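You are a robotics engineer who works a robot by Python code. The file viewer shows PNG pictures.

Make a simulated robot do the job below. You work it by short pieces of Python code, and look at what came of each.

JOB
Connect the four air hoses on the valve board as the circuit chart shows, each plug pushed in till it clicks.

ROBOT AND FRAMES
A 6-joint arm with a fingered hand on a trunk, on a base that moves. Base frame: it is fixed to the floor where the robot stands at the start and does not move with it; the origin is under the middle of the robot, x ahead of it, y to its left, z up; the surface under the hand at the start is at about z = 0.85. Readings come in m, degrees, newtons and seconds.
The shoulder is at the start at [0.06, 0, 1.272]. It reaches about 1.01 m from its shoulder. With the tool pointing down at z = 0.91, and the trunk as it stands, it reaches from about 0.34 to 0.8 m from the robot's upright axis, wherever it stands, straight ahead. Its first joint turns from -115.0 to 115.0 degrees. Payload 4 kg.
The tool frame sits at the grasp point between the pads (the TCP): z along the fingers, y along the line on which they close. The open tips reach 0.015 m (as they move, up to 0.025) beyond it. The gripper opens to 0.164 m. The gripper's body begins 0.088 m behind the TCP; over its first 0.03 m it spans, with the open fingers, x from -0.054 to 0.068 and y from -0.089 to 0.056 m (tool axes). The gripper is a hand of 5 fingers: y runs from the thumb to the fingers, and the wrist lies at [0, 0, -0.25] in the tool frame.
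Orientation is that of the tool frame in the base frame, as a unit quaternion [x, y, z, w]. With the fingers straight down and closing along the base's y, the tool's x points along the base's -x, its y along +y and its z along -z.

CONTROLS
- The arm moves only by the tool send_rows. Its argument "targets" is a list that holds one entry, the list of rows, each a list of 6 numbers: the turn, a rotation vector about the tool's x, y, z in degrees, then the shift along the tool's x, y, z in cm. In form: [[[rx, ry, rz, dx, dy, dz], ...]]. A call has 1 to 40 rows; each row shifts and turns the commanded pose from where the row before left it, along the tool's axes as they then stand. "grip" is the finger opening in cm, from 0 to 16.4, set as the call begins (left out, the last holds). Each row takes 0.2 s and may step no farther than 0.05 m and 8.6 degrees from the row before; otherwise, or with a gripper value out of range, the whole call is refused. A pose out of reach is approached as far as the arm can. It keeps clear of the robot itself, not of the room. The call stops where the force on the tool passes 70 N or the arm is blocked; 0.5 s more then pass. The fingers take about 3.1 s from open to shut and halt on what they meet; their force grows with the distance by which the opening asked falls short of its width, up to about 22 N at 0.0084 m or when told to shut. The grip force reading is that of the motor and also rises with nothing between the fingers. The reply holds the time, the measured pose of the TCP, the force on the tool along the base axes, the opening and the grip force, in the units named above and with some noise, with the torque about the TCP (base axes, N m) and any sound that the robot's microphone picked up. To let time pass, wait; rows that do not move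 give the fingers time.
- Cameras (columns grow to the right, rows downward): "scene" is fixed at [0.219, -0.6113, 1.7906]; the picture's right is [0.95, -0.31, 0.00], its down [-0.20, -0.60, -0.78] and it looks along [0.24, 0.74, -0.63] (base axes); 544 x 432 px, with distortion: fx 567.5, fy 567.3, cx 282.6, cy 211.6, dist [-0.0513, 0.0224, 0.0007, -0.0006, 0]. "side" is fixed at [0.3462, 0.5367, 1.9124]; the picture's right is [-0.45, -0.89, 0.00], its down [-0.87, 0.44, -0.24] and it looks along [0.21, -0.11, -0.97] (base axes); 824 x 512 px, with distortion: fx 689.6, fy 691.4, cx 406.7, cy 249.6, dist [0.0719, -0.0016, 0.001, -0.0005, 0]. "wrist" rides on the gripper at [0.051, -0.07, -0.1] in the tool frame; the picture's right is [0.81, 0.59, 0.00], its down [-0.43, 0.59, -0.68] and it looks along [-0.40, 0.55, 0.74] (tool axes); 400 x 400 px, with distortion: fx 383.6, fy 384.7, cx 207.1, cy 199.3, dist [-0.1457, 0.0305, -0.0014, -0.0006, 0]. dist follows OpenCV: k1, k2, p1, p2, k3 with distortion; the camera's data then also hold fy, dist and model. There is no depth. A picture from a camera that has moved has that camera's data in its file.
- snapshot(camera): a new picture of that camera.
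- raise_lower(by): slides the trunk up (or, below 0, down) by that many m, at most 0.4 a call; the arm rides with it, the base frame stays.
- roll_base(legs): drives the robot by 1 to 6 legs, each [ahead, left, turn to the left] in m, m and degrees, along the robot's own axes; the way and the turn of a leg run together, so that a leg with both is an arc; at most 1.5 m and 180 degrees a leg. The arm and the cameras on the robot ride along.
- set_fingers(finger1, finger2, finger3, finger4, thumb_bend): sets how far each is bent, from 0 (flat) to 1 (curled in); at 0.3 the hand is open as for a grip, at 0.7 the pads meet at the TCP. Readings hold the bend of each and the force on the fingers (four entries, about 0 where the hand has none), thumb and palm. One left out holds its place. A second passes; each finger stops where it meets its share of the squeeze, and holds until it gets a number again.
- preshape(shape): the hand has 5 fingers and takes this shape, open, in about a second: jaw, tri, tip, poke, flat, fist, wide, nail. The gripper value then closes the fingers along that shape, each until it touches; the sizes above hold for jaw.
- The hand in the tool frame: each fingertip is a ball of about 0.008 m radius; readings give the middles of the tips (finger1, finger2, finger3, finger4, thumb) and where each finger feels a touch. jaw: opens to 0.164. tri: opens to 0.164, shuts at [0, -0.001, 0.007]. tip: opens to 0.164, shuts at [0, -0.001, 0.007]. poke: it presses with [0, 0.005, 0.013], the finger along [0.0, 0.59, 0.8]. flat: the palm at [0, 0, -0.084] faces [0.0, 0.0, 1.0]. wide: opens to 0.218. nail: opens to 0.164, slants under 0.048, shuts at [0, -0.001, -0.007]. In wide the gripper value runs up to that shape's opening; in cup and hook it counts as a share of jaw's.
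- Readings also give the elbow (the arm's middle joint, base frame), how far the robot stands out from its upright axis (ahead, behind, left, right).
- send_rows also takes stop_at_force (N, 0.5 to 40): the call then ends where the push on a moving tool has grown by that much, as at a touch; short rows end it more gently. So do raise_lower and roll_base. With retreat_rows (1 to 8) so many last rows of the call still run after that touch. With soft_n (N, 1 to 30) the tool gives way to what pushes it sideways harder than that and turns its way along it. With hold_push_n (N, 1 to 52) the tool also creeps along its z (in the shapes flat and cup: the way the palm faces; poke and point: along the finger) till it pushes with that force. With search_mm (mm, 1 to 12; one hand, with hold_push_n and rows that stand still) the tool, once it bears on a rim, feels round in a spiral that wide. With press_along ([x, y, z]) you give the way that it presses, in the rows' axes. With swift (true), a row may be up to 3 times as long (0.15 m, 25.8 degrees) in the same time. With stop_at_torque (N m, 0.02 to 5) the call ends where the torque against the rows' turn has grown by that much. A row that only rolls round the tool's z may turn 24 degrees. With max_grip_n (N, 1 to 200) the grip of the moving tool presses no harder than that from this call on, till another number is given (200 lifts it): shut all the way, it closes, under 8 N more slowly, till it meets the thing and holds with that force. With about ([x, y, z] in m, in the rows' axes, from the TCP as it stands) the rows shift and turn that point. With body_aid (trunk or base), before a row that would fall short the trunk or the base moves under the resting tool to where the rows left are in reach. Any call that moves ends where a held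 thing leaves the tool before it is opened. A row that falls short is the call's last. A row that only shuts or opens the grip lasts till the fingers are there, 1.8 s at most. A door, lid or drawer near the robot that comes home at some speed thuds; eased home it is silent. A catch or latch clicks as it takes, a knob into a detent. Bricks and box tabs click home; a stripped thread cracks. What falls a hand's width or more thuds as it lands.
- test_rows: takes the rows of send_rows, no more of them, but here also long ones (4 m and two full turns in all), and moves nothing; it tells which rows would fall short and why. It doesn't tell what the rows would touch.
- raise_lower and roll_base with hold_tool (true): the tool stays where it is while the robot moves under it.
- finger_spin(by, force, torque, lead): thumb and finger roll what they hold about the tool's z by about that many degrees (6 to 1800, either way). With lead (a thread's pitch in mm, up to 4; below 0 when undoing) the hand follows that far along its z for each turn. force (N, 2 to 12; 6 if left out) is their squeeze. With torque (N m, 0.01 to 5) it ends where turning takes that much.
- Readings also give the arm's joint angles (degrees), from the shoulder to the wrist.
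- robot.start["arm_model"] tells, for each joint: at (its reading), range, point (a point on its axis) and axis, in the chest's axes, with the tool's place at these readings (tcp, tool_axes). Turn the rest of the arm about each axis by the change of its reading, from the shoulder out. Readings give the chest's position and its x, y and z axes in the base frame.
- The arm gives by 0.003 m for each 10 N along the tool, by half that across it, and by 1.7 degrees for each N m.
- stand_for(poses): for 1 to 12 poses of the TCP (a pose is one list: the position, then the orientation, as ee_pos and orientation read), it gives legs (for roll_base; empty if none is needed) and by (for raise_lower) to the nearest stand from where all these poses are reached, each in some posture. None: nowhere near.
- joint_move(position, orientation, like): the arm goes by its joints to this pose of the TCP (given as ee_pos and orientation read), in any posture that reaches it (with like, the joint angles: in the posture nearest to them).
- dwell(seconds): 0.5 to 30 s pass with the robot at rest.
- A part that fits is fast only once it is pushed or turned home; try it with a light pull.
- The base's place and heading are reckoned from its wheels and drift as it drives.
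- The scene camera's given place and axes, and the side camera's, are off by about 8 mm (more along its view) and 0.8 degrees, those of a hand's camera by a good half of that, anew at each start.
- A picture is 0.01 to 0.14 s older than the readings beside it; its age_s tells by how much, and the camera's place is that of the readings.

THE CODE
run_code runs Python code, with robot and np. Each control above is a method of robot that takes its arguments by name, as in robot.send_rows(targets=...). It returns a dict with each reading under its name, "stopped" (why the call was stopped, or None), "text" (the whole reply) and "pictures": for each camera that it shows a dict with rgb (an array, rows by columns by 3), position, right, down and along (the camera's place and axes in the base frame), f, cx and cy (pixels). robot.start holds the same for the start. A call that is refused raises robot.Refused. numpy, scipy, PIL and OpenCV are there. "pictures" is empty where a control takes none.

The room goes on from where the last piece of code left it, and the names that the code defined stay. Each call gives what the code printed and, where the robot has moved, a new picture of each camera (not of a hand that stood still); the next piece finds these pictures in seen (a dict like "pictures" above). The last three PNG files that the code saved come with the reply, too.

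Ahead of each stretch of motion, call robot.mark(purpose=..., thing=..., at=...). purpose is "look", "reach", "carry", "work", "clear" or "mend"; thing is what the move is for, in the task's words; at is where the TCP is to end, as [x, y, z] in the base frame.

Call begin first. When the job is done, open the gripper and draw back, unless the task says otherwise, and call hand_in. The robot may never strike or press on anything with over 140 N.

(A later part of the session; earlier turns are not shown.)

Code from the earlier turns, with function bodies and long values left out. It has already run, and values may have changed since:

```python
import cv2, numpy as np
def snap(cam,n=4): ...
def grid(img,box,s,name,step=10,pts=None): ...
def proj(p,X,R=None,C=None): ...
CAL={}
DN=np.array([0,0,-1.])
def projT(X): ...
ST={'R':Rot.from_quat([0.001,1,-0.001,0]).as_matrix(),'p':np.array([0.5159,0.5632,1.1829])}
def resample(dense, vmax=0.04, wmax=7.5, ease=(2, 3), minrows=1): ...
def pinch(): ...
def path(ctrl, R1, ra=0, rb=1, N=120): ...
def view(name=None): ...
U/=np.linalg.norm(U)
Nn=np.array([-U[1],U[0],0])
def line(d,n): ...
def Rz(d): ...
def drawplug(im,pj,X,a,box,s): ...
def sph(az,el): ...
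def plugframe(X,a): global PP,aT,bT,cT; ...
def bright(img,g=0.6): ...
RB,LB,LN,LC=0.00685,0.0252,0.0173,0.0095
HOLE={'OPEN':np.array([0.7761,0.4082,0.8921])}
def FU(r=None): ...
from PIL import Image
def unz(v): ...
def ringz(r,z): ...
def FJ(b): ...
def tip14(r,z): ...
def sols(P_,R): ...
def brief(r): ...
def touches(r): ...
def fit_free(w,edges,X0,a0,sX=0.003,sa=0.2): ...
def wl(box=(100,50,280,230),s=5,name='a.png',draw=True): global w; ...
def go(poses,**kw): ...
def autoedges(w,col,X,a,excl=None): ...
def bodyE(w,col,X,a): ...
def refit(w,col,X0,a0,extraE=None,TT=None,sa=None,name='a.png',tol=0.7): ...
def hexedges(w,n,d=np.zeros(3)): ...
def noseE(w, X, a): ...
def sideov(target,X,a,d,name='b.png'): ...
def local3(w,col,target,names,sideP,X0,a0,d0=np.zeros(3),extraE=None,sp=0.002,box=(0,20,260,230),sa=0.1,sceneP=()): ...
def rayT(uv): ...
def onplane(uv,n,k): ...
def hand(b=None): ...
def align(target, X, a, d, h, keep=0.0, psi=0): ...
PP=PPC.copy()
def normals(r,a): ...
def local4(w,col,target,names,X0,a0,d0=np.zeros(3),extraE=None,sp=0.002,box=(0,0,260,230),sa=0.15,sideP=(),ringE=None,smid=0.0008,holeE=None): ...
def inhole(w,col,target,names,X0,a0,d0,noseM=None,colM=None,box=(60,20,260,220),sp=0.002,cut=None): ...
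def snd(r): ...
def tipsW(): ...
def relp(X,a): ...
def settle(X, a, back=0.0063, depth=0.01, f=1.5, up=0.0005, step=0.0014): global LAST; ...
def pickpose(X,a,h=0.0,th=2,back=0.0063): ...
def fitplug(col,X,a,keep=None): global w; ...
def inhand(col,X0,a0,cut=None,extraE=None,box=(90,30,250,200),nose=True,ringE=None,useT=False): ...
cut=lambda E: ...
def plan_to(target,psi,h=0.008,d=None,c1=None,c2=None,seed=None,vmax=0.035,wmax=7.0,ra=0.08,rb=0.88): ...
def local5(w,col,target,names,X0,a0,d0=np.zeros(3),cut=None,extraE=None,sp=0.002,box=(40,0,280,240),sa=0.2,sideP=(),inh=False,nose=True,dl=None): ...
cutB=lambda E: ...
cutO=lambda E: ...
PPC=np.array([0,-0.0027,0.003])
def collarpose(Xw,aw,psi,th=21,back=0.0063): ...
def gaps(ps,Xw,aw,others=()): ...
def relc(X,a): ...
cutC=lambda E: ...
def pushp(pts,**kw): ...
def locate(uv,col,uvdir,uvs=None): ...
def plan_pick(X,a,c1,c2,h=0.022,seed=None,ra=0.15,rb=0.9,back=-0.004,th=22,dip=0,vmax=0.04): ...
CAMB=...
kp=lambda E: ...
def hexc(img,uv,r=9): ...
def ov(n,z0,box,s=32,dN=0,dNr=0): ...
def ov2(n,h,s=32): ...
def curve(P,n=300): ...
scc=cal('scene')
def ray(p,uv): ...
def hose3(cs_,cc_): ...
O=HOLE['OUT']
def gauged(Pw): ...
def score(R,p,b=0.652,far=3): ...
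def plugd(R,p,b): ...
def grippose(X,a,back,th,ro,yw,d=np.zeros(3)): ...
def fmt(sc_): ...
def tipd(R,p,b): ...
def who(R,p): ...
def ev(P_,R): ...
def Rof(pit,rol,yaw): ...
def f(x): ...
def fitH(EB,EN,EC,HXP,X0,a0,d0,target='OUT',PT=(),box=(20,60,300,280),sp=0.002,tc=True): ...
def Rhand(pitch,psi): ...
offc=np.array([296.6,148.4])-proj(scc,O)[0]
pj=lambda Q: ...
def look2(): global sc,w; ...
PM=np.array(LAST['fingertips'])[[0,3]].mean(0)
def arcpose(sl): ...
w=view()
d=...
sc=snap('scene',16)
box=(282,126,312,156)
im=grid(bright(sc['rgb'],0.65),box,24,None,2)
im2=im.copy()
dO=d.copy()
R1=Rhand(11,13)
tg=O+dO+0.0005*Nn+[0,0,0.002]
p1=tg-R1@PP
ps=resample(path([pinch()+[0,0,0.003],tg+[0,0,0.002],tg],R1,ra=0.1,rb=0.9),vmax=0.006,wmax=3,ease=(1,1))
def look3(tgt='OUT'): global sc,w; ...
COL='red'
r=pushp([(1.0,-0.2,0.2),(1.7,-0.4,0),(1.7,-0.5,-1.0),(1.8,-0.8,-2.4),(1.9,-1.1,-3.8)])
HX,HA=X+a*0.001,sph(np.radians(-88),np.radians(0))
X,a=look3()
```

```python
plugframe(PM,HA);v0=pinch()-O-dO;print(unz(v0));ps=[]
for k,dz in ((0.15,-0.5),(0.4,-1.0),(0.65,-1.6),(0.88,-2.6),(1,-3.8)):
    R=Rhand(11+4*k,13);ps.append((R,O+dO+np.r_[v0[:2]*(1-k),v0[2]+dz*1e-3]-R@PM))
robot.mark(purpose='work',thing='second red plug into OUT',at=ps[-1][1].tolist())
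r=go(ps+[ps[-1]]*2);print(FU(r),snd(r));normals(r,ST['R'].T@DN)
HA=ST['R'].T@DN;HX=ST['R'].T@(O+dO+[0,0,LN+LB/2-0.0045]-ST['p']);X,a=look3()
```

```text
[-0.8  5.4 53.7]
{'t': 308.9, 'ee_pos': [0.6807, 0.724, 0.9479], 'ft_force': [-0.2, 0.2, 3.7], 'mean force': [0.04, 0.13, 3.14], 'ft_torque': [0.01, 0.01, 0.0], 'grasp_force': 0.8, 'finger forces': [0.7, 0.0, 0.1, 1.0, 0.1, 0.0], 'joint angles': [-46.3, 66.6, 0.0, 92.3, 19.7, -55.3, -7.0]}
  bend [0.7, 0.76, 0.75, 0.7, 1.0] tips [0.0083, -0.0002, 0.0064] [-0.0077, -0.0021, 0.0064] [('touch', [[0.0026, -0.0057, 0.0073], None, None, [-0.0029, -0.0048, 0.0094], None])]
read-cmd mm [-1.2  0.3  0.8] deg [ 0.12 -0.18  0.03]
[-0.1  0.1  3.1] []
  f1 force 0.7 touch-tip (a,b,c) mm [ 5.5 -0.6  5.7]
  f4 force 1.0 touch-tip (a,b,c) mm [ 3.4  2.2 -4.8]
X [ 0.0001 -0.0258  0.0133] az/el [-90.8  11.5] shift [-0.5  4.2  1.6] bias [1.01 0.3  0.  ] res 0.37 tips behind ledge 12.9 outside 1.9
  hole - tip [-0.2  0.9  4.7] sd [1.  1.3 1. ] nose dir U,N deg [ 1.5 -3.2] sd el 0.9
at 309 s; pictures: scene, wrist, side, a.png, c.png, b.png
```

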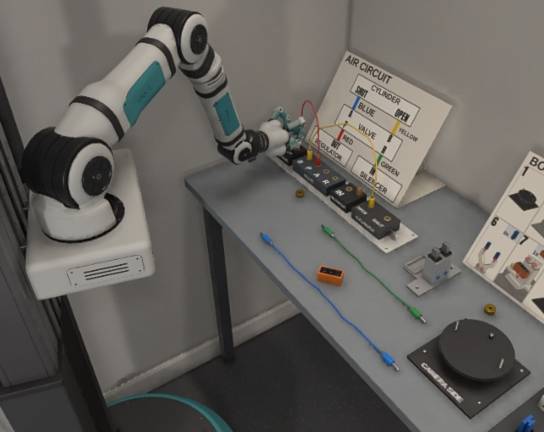

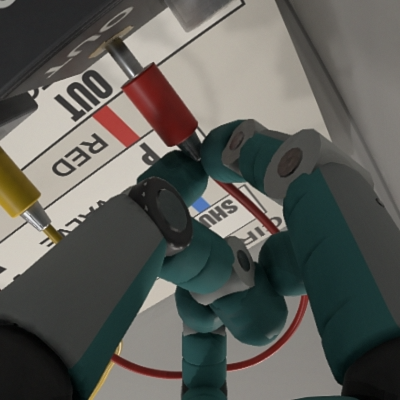

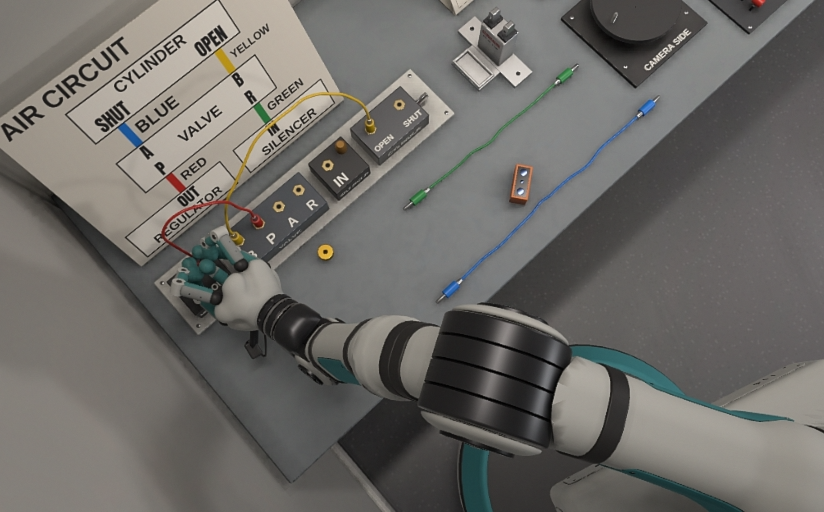

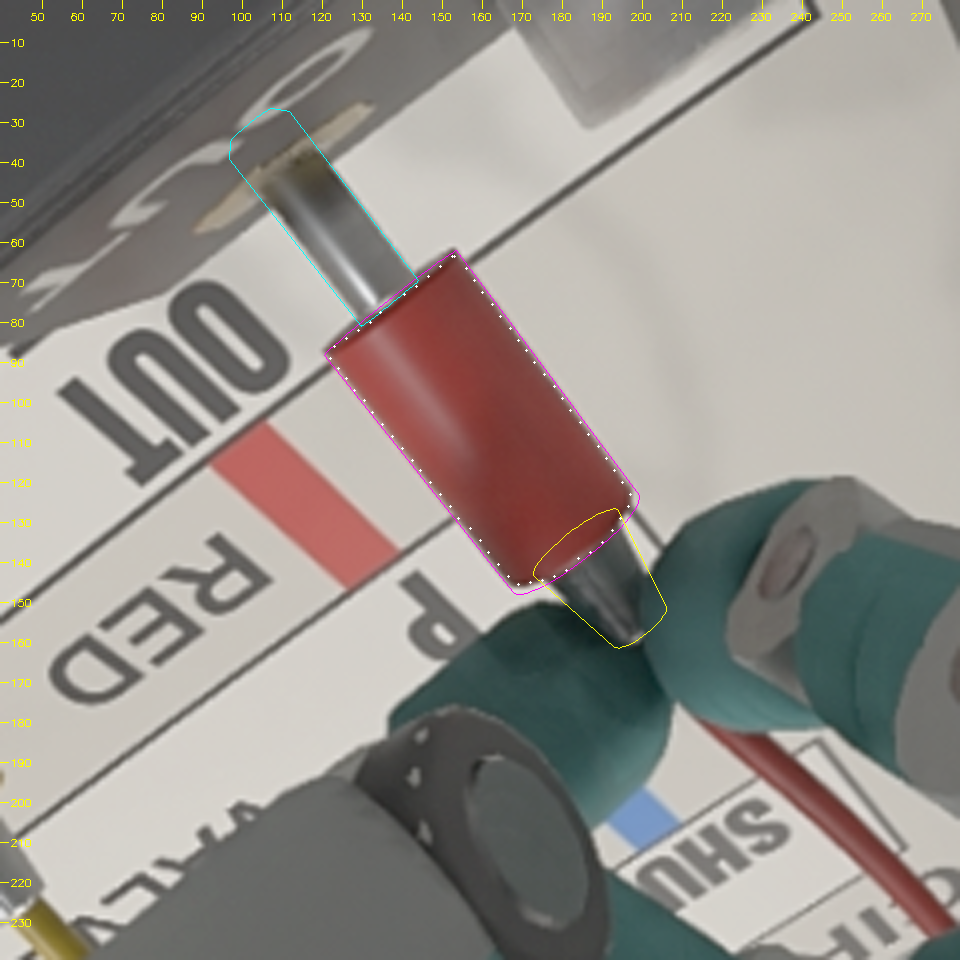

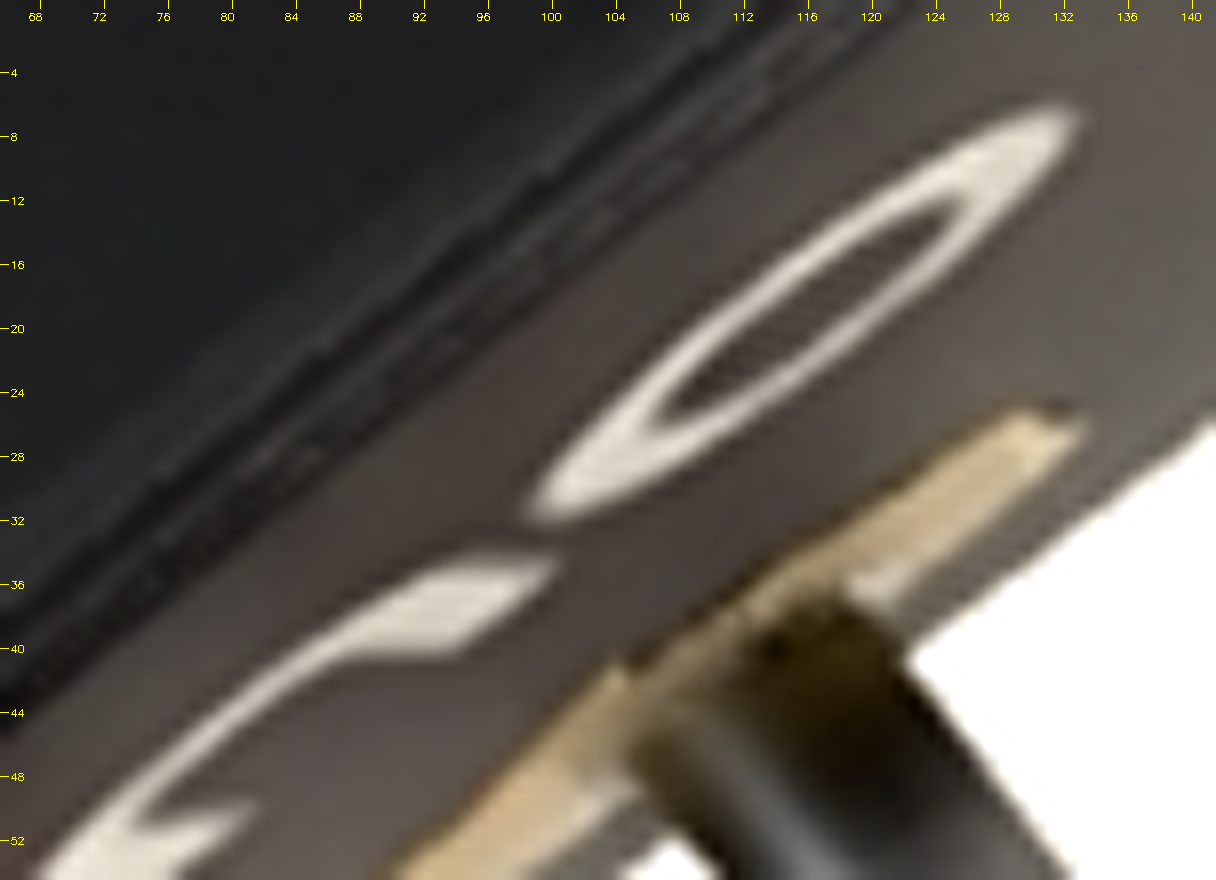

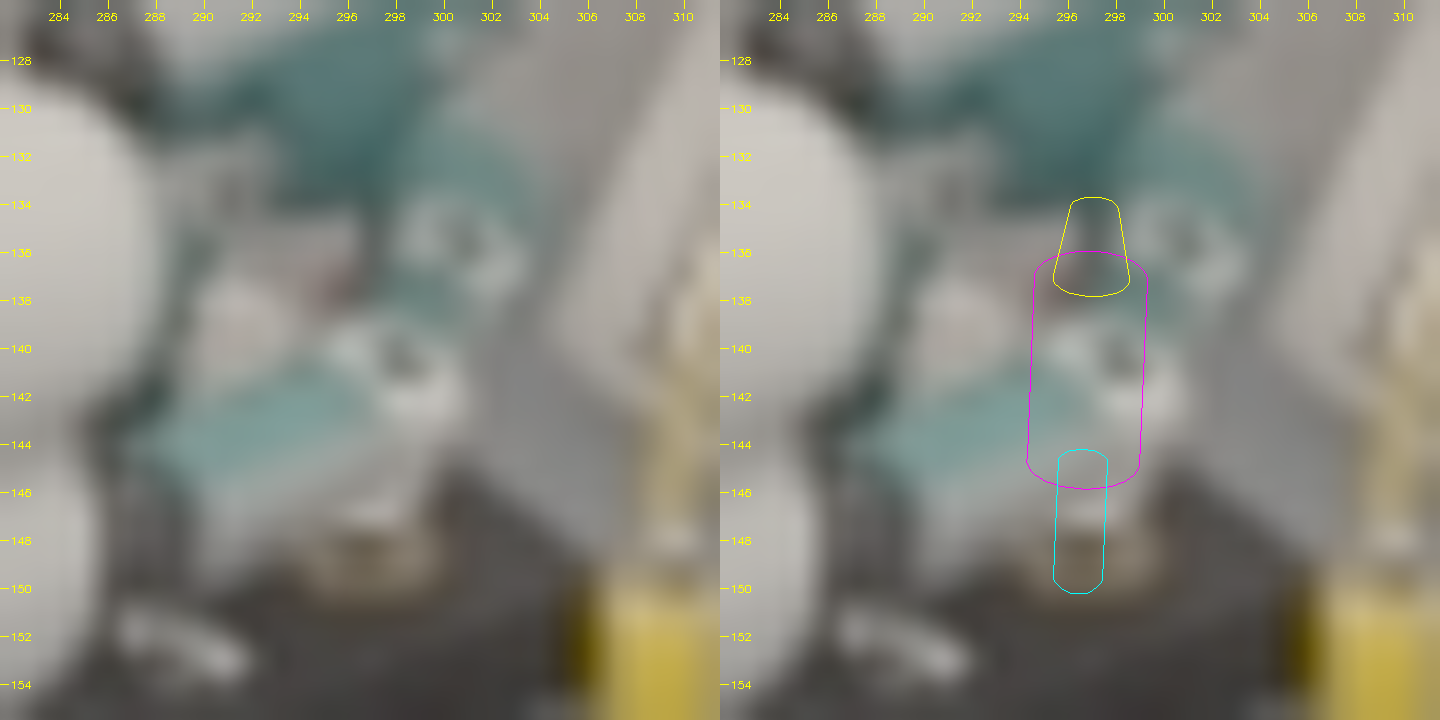

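```python
P0=pinch();ps=[]
for k,dz in ((0.15,-1),(0.35,-2.8),(0.55,-4.6),(0.8,-6.6),(1,-8.2)):
    R=Rhand(15+5*k,13);ps.append((R,P0+[0,0,dz*1e-3]-0.0005*k*Nn-R@PM))
robot.mark(purpose='work',thing='second red plug into OUT',at=ps[-1][1].tolist())
r=go(ps+[ps[-1]]*2);print(FU(r),snd(r));normals(r,ST['R'].T@DN)
HA=ST['R'].T@DN;HX=ST['R'].T@(O+dO+[0,0,LN+LB/2-0.010]-ST['p']);w=view();X,a,d,e=local5(w,'red','OUT',[],HX,HA,dO,None,dl=0,sp=0.001,nose=False,inh=True)
```

```text
{'t': 310.6, 'ee_pos': [0.6822, 0.7238, 0.9414], 'ft_force': [0.8, 0.7, 6.2], 'mean force': [-0.01, 0.78, 7.61], 'ft_torque': [0.02, -0.05, 0.0], 'grasp_force': 1.9, 'finger forces': [1.4, 0.0, 0.0, 1.5, 0.0, 0.0], 'joint angles': [-46.1, 65.0, 0.0, 92.2, 20.8, -48.8, -8.2]}
  bend [0.71, 0.76, 0.75, 0.7, 1.0] tips [0.0081, 0.0042, 0.0047] [-0.008, 0.0027, 0.0061] [('touch', [[0.003, -0.0004, 0.0079], None, None, [-0.0037, -0.0007, 0.0086], None])]
read-cmd mm [0.5 0.1 2. ] deg [ 0.22 -0.3   0.16]
[-0.8  0.2  7.6] []
  f1 force 1.4 touch-tip (a,b,c) mm [5.4 1.4 5.1]
  f4 force 1.5 touch-tip (a,b,c) mm [ 4.1  1.2 -4.3]
X [-0.0005 -0.0208  0.0144] az/el [-90.5  13.3] shift [0.1 3.  1.7] bias [0.83 0.3  0.  ] res 0.33 tips behind ledge 13.1 outside 3.2
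  hole - tip [-0.4  1.1  8.5] sd [0.4 0.4 1. ] nose dir U,N deg [ 1.9 -6.3] sd el 0.9
at 311 s; pictures: scene, wrist, side, a.png
```

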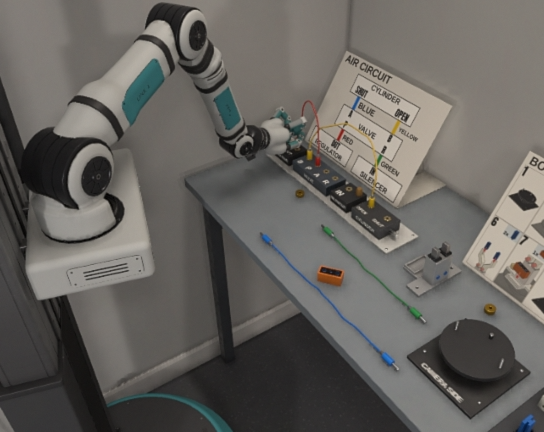

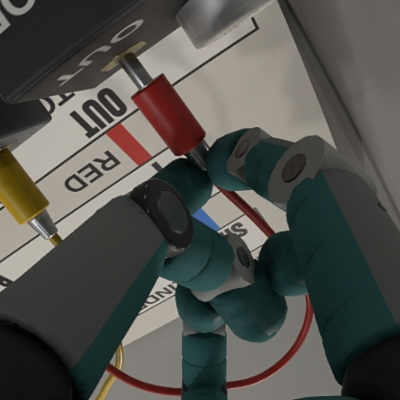

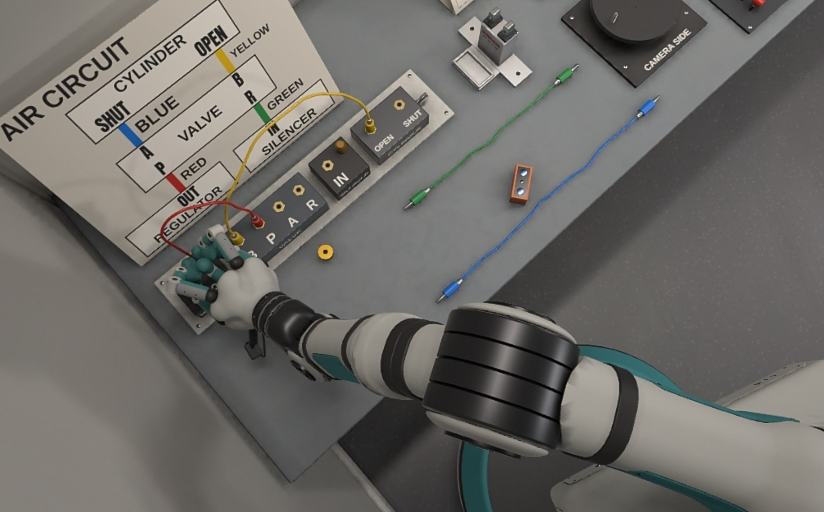

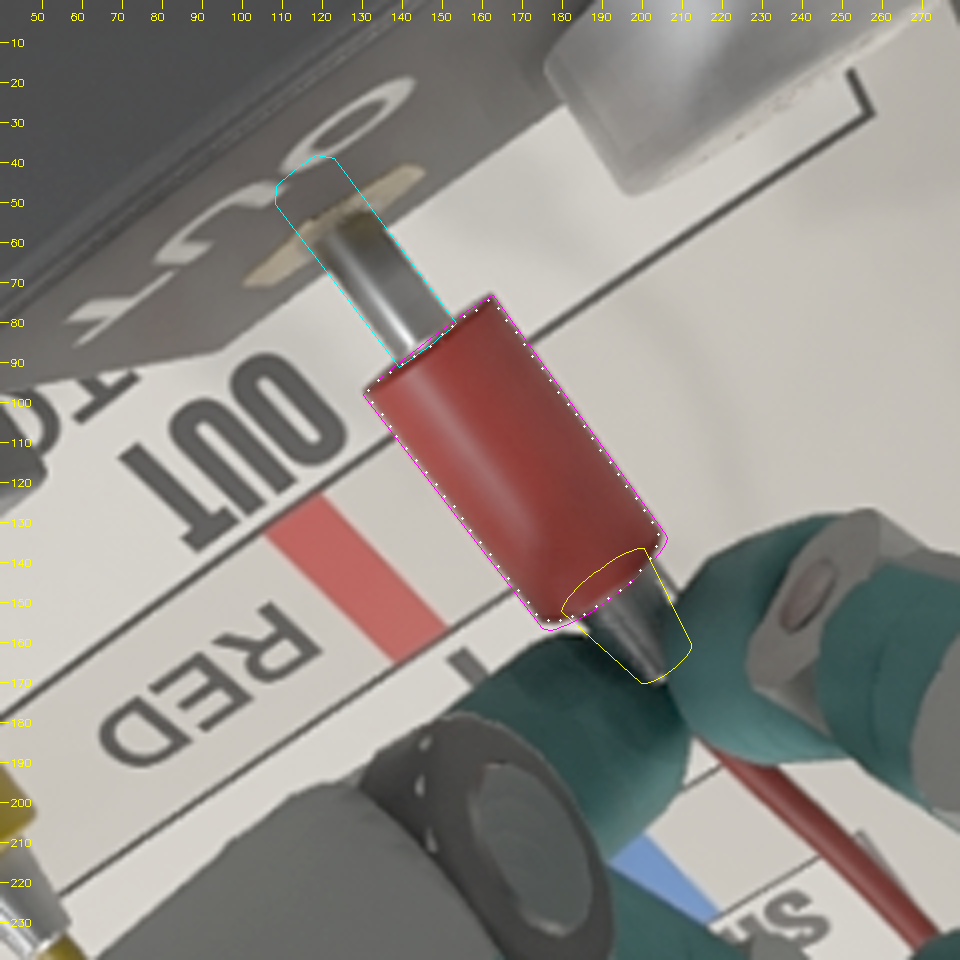

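```python
robot.mark(purpose='reach',thing='shoulder of the second red plug',at=ST['p'].tolist())
r=robot.set_fingers(finger1=0.665,finger4=0.665);LAST=r;brief(r)
w=view();X,a,d,e=local5(w,'red','OUT',['OUT'],X+np.array([0,0.002,0]),a,dO,None,sp=0.002,nose=False,inh=True);relc(X,a)
sv=snap('side',8);ov2('OUT',-0.0065)
```

```text
{'t': 311.9, 'ee_pos': [0.6811, 0.7238, 0.9393], 'ft_force': [0.1, 0.5, 0.3], 'mean force': [-0.06, 0.54, 1.91], 'ft_torque': [-0.01, 0.01, 0.01], 'grasp_force': 0.0, 'finger forces': [0.0, 0.0, 0.0, 0.1, 0.0, 0.0], 'joint angles': [-46.1, 65.0, 0.0, 92.3, 20.8, -48.6, -8.2]}
  bend [0.68, 0.76, 0.75, 0.66, 1.0] tips [0.0143, 0.0014, 0.0059] [-0.0162, -0.0002, 0.0074] []
X [ 0.0001 -0.0169  0.0141] az/el [-90.   12.6] shift [-0.9  3.   1.8] bias [ 0.57  0.3  -1.35] res 0.57 tips behind ledge 6.1 outside 3.4
  hole - tip [-0.4  0.7  4.8] sd [0.3 0.4 0.3] nose dir U,N deg [ 1.6 -7.2] sd el 1.5
PPC behind ledge 3.7, axis outside 7.7, side(x) 0.1
OUT [[203.84 265.44]]
OUT [[198.62 261.67]]
at 312 s; pictures: scene, wrist, side, a.png, b.png
```

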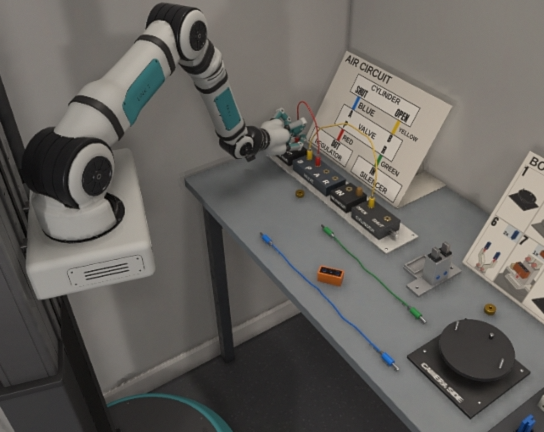

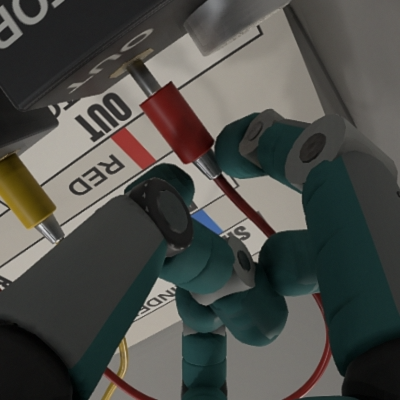

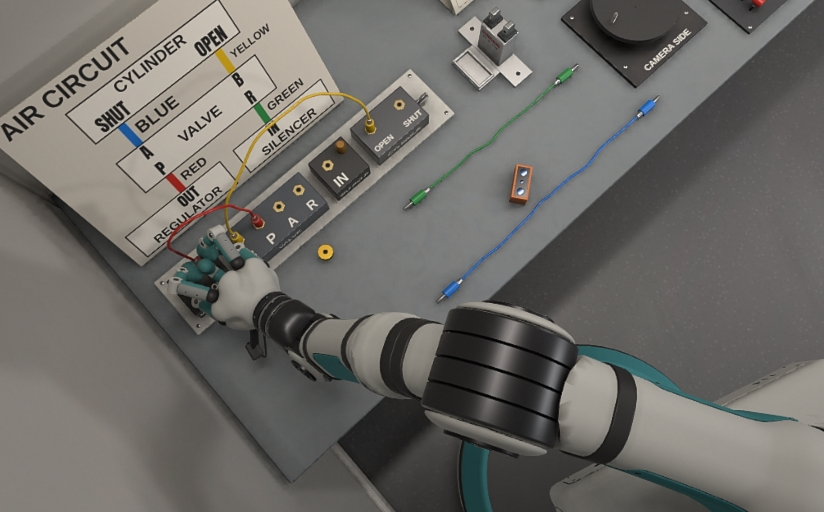

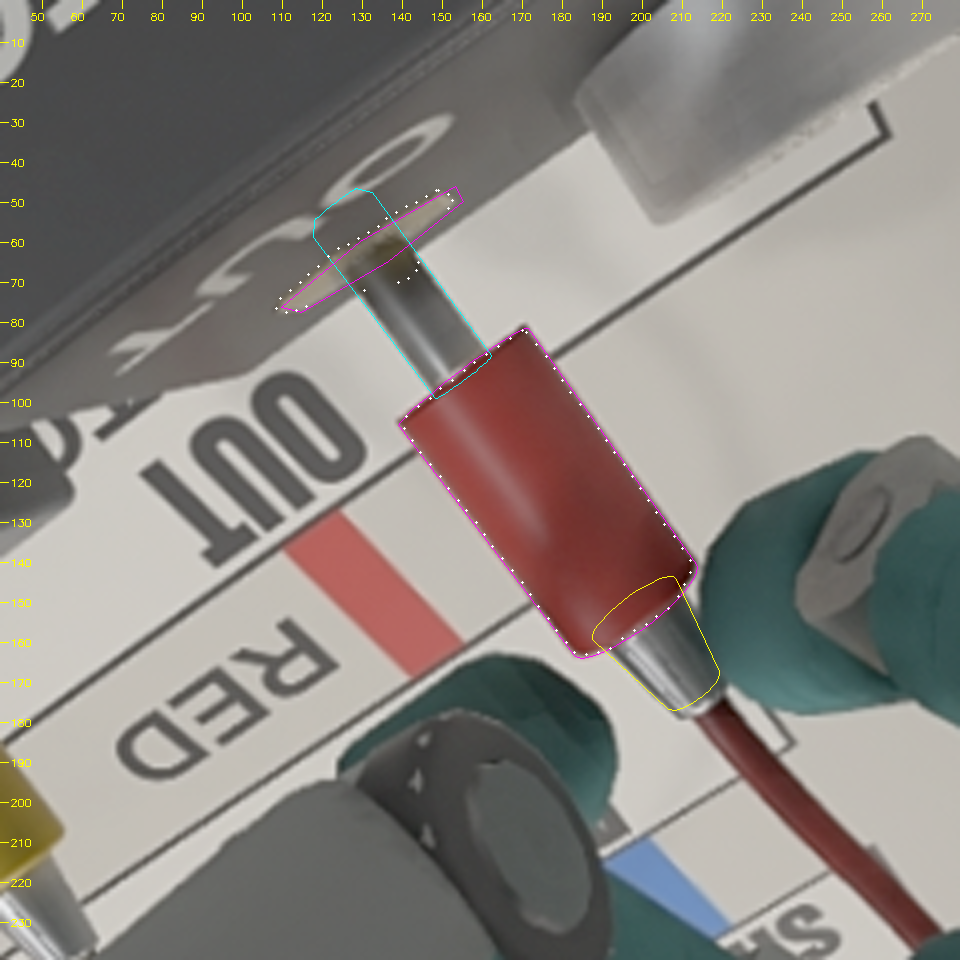

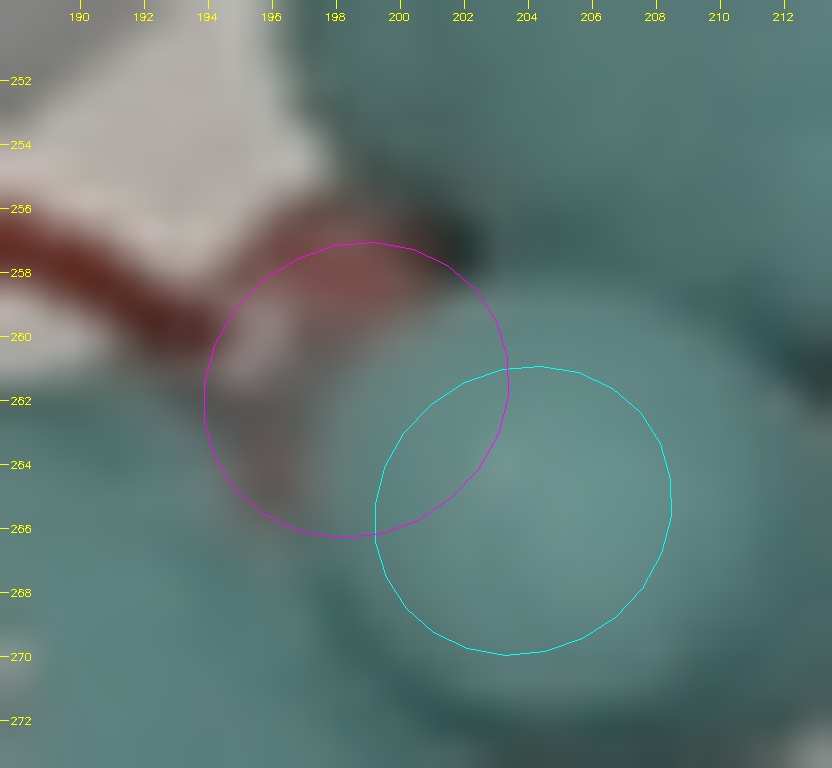

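```python
HX,HA=X,a;fw=Rz(13)@Nn
p1=ST['p']+0.0068*fw+[0,0,-0.001]
robot.mark(purpose='reach',thing='shoulder of the second red plug',at=p1.tolist())
r=go([(ST['R'],ST['p']+(p1-ST['p'])*k) for k in (0.3,0.7,1)],max_grip_n=12)
w=view();X,a,d,e=local5(w,'red','OUT',[],HX-ST['R'].T@(0.0068*fw+[0,0,-0.001]),HA,d,cutC,sp=0.001,nose=False,inh=True);relc(X,a)
```

```text
{'t': 313.0, 'ee_pos': [0.6867, 0.7273, 0.9381], 'ft_force': [-0.2, -0.1, -0.5], 'ft_torque': [0.0, -0.01, 0.02], 'grasp_force': 0.0, 'finger forces': [0.0, 0.1, 0.1, 0.0, 0.1, 0.1], 'joint angles': [-45.8, 65.7, 0.0, 90.9, 20.7, -47.9, -8.5]}
  bend [0.66, 0.76, 0.75, 0.66, 1.0] tips [0.0145, -0.0054, 0.0068] [-0.015, -0.0056, 0.0059] []
read-cmd mm [-0.9  0.2 -0.3] deg [-0.05  0.05  0.13]
X [ 0.0016 -0.0192  0.0048] az/el [-92.8  20.2] shift [-1.1  3.3  1.8] bias [0.86 0.3  0.  ] res 0.25 tips behind ledge -0.4 outside -6.1
  hole - tip [-0.2 -0.1  5. ] sd [0.4 0.4 1. ] nose dir U,N deg [2.5 0.8] sd el 1.4
PPC behind ledge 3.4, axis outside -4.0, side(x) 2.4
at 313 s; pictures: scene, wrist, side, a.png
```

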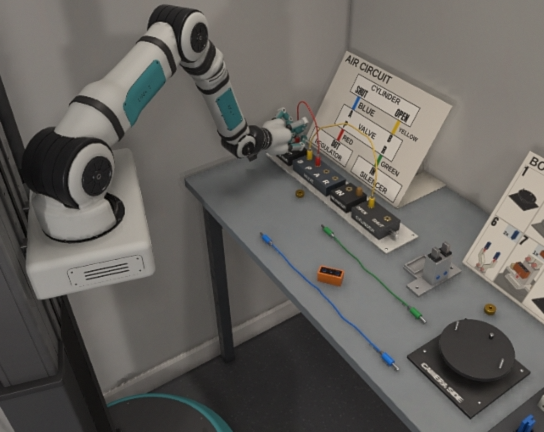

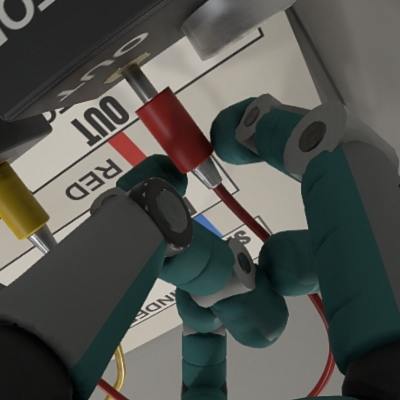

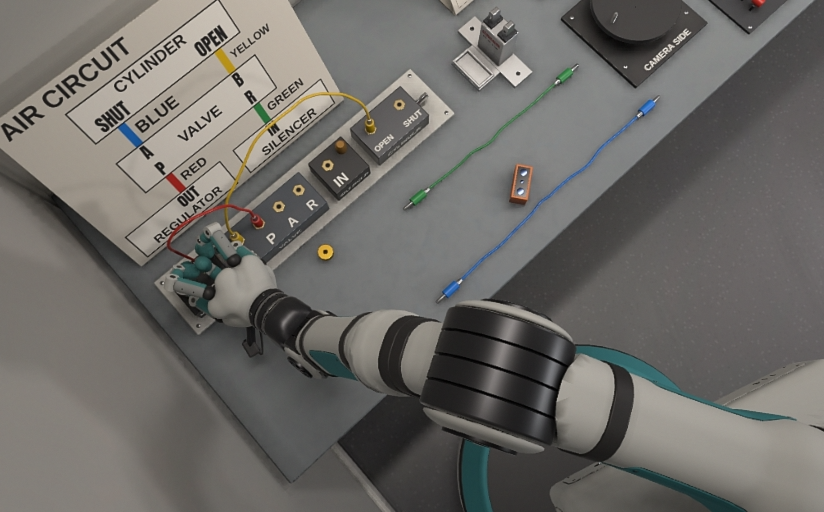

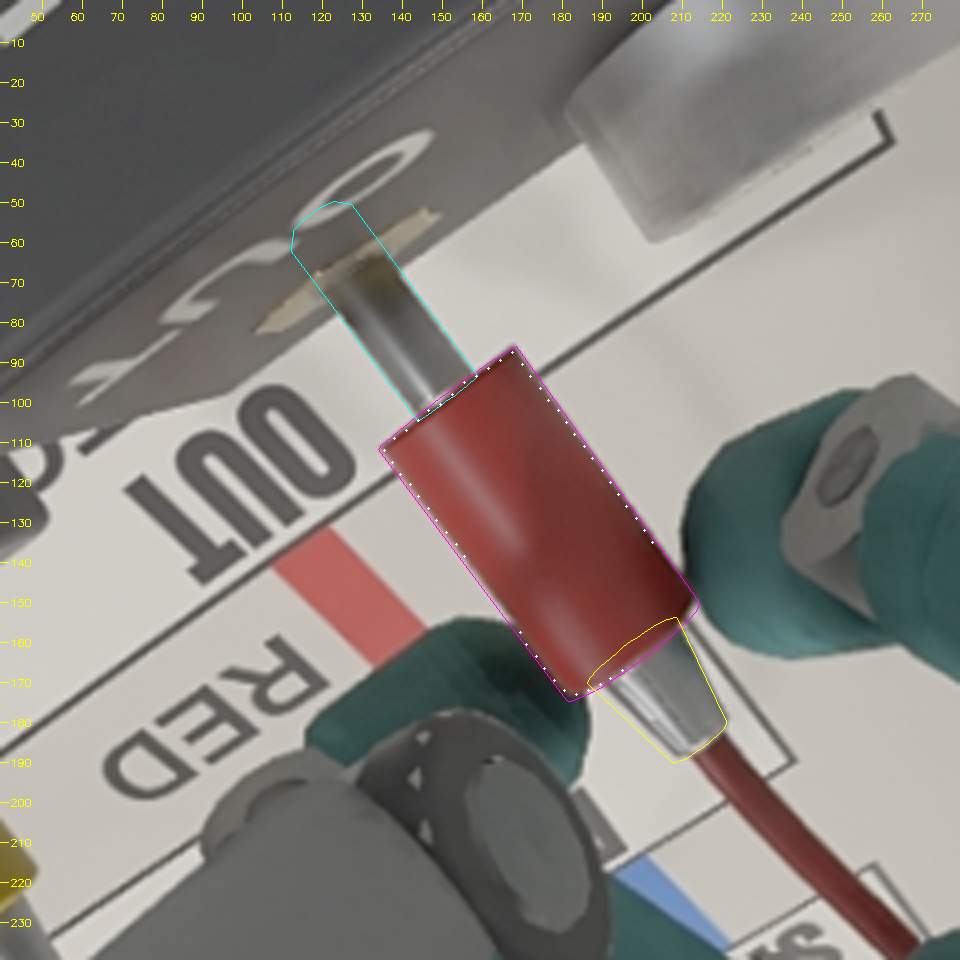

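```python
HX,HA=X,a
r=go(line(np.array([0,0,0.0028])-0.0005*fw-0.0008*U,2))
r=robot.set_fingers(finger1=0.8,finger4=0.8);LAST=r;brief(r);print(FU(r));normals(r,HA)
w=view();X,a,d,e=local5(w,'red','OUT',[],HX+HA*0.0028,HA,d,cutC,sp=0.001,nose=False,inh=True);relc(X,a)
```

```text
{'t': 313.8, 'ee_pos': [0.6873, 0.7271, 0.9416], 'ft_force': [0.1, -0.4, 0.6], 'ft_torque': [-0.01, 0.03, -0.02], 'grasp_force': 0.1, 'finger forces': [0.0, 0.0, 0.0, 0.1, 0.0, 0.0], 'joint angles': [-45.9, 65.3, 0.0, 91.1, 20.9, -47.7, -8.6]}
  bend [0.66, 0.76, 0.75, 0.66, 1.0] tips [0.0145, -0.0054, 0.0068] [-0.015, -0.0056, 0.0059] []
read-cmd mm [ 0.4 -0.5  0.4] deg [-0.05  0.05  0.13]
{'t': 315.1, 'ee_pos': [0.6875, 0.7274, 0.9418], 'ft_force': [0.5, 0.5, 0.5], 'mean force': [0.11, 0.26, -0.02], 'ft_torque': [0.0, -0.02, -0.01], 'grasp_force': 0.0, 'finger forces': [0.0, 0.1, 0.0, 0.0, 0.0, 0.0], 'joint angles': [-46.0, 65.3, 0.0, 91.1, 20.9, -47.7, -8.6]}
  bend [0.73, 0.76, 0.75, 0.73, 1.0] tips [0.0052, -0.0007, 0.0011] [-0.0039, -0.0005, 0.0] []
[-0.2  0.2 -0. ]
X [ 0.0002 -0.0233  0.0004] az/el [-93.8  32.5] shift [-0.2  3.3  1.8] bias [0.97 0.3  0.  ] res 0.23 tips behind ledge 6.5 outside -12.3
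  hole - tip [-0.2 -0.9  3.9] sd [0.4 0.5 1. ] nose dir U,N deg [ 0.3 12.9] sd el 0.8
PPC behind ledge 3.3, axis outside -13.2, side(x) 1.6
at 315 s; pictures: scene, wrist, side, a.png
```

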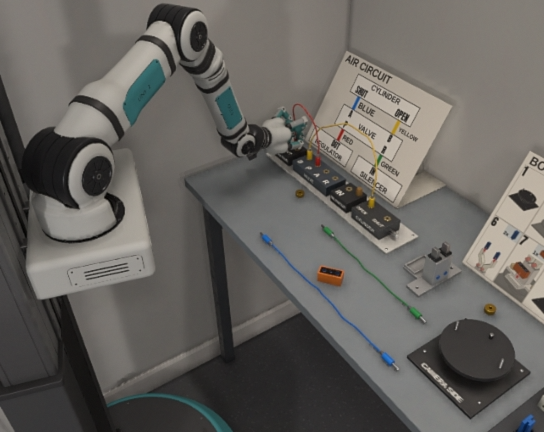

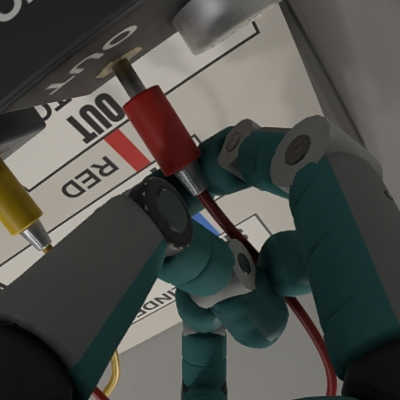

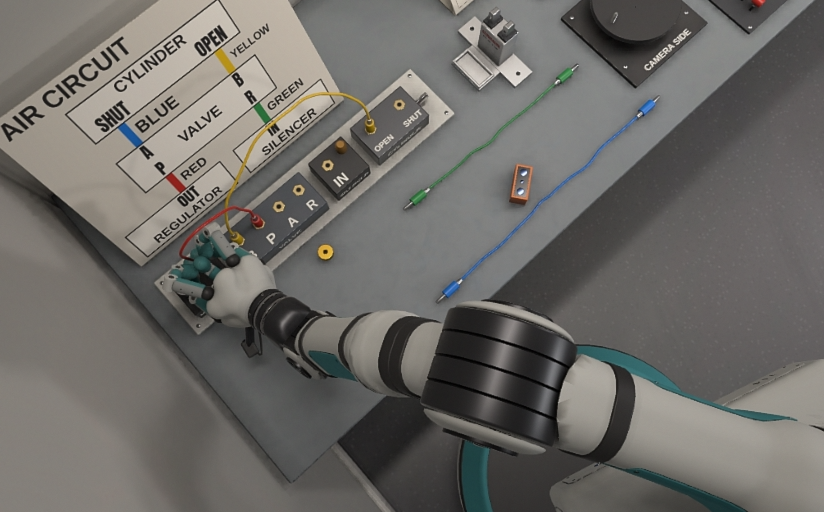

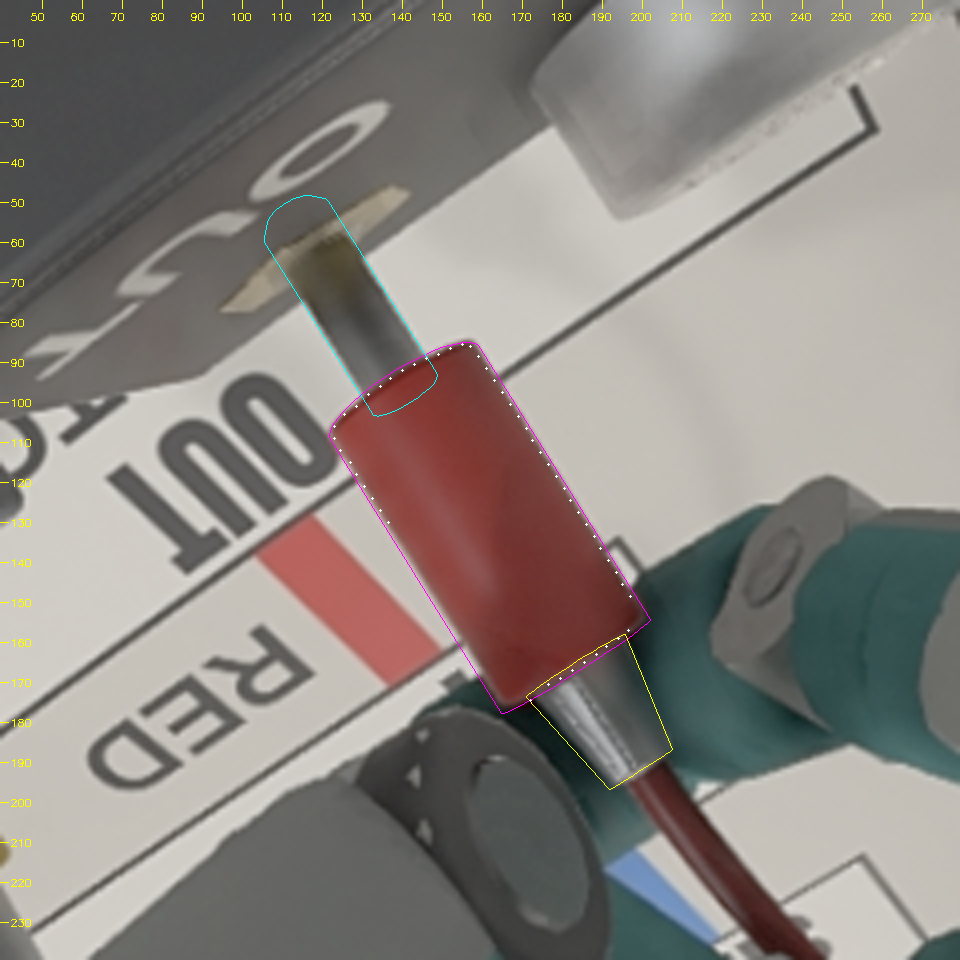

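```python
robot.mark(purpose='mend',thing='collar of the second red plug',at=(ST['p']-0.005*fw).tolist())
r=robot.set_fingers(finger1=0.658,finger4=0.658);LAST=r;brief(r)
w=view();X,a,d,e=local5(w,'red','OUT',[],HX+HA*0.0028+[0,0,-0.002],sph(np.radians(-92),np.radians(25)),d,None,sp=0.001,nose=False,inh=True);relc(X,a)
sv=snap('side',8);ov2('OUT',-0.0045)
```

```text
{'t': 316.4, 'ee_pos': [0.6872, 0.7272, 0.9417], 'ft_force': [-0.4, -0.5, -0.3], 'mean force': [0.26, -0.08, 0.1], 'ft_torque': [0.0, -0.02, -0.02], 'grasp_force': 0.1, 'finger forces': [0.1, 0.1, 0.0, 0.0, 0.0, 0.0], 'joint angles': [-46.0, 65.3, 0.0, 91.1, 20.9, -47.7, -8.6]}
  bend [0.65, 0.76, 0.75, 0.65, 1.0] tips [0.0166, -0.0063, 0.0073] [-0.0176, -0.0053, 0.0071] []
X [ 0.0022 -0.0221  0.002 ] az/el [-98.1  29.7] shift [-0.5  3.9  1.9] bias [1.18 0.3  0.  ] res 0.31 tips behind ledge -1.5 outside -12.4
  hole - tip [-0.3 -0.8  3.5] sd [0.4 0.5 1. ] nose dir U,N deg [ 4.7 11.2] sd el 0.8
PPC behind ledge 3.3, axis outside -10.3, side(x) 4.9
OUT [[203.43 265.15]]
OUT [[198.19 261.37]]
at 316 s; pictures: scene, wrist, side, a.png, b.png
```

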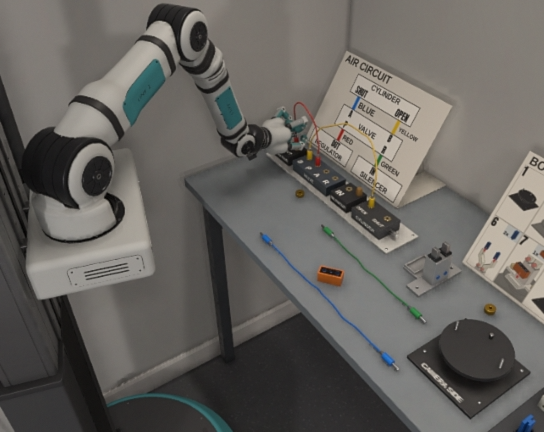

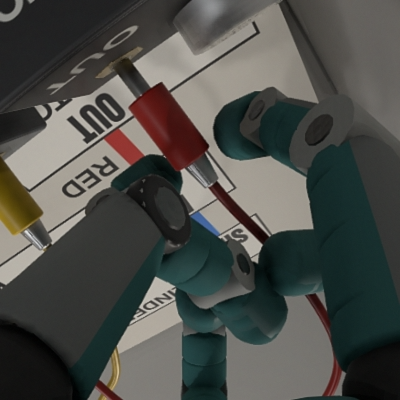

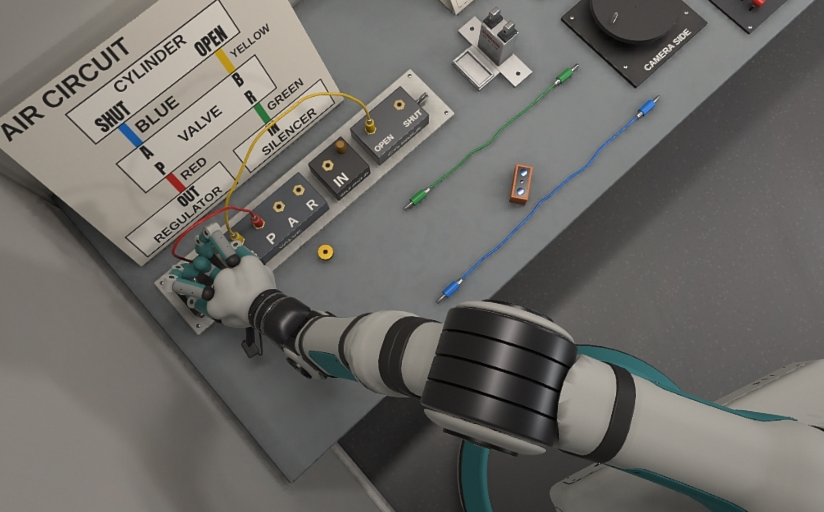

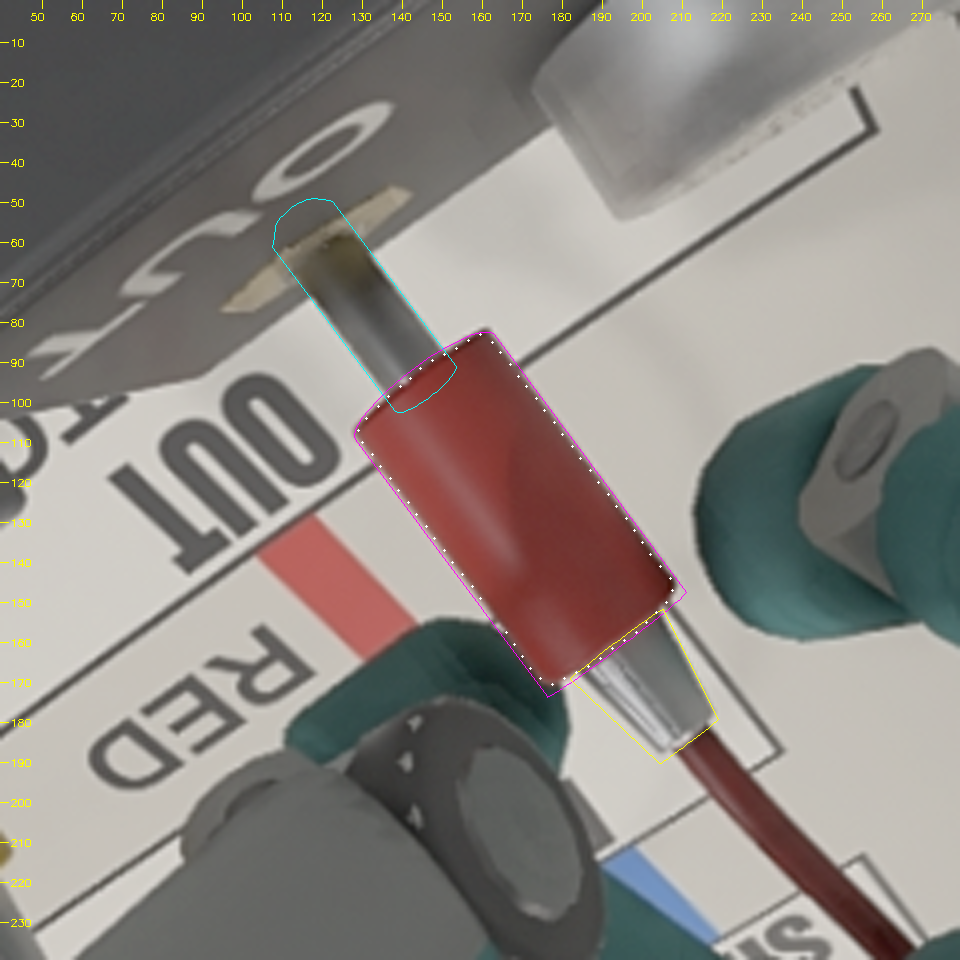

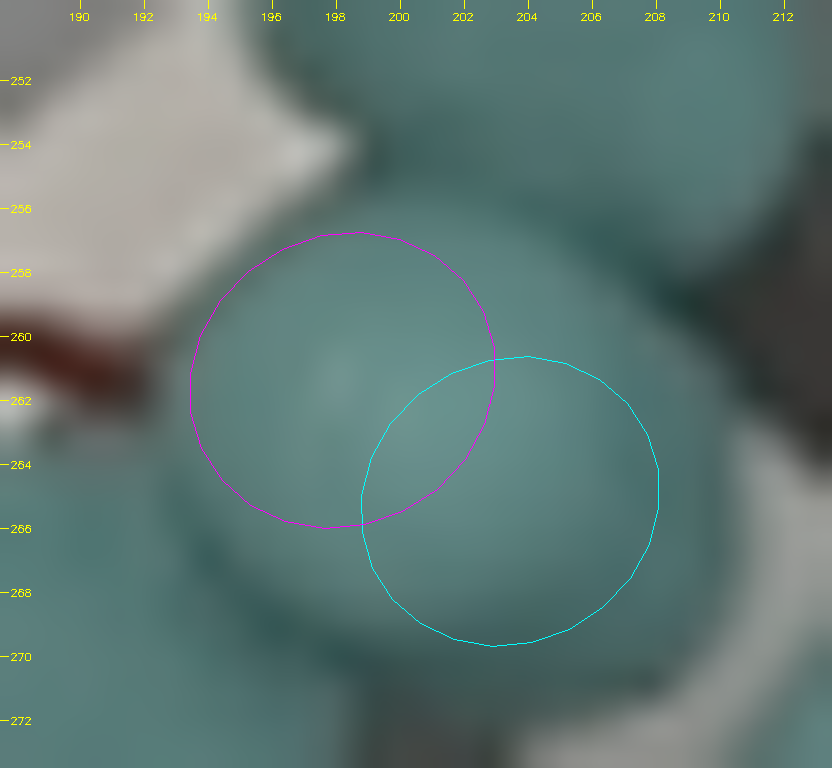

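```python
HX,HA=X,a
dT=X-a*(LB/2+0.0063)-PPC;dW=ST['R']@dT;print(unz(dW))
robot.mark(purpose='mend',thing='collar of the second red plug',at=(ST['p']+dW).tolist())
r=go([(ST['R'],ST['p']+dW*k+np.array([0,0,0.001*np.sin(np.pi*k)])) for k in (0.2,0.55,0.85,1)])
w=view();X,a,d,e=local5(w,'red','OUT',[],HX-dT,HA,d,cutC,sp=0.001,nose=False,inh=True);relc(X,a)
sv=snap('side',8);ov2('OUT',-0.004)
```

```text
[ -2.  -11.6   0.6]
{'t': 317.7, 'ee_pos': [0.6746, 0.7263, 0.9438], 'ft_force': [-0.2, 0.2, -0.5], 'ft_torque': [0.04, 0.01, 0.01], 'grasp_force': 0.0, 'finger forces': [0.0, 0.0, 0.0, 0.1, 0.0, 0.0], 'joint angles': [-46.8, 64.5, 0.0, 93.2, 21.6, -49.0, -8.4]}
  bend [0.65, 0.76, 0.75, 0.65, 1.0] tips [0.0166, -0.0063, 0.0073] [-0.0176, -0.0053, 0.0071] []
read-cmd mm [-0.7  0.1  2.1] deg [-0.05  0.05  0.13]
X [-0.0028 -0.019   0.0128] az/el [-98.  29.] shift [-0.2  4.   2. ] bias [1.07 0.3  0.  ] res 0.25 tips behind ledge 1.8 outside -1.7
  hole - tip [-0.4 -0.7  3.8] sd [0.4 0.5 1. ] nose dir U,N deg [ 4.7 10.5] sd el 0.9
PPC behind ledge 6.6, axis outside 0.5, side(x) -0.5
OUT [[203.33 265.07]]
OUT [[198.09 261.29]]
at 318 s; pictures: scene, wrist, side, a.png, b.png
```

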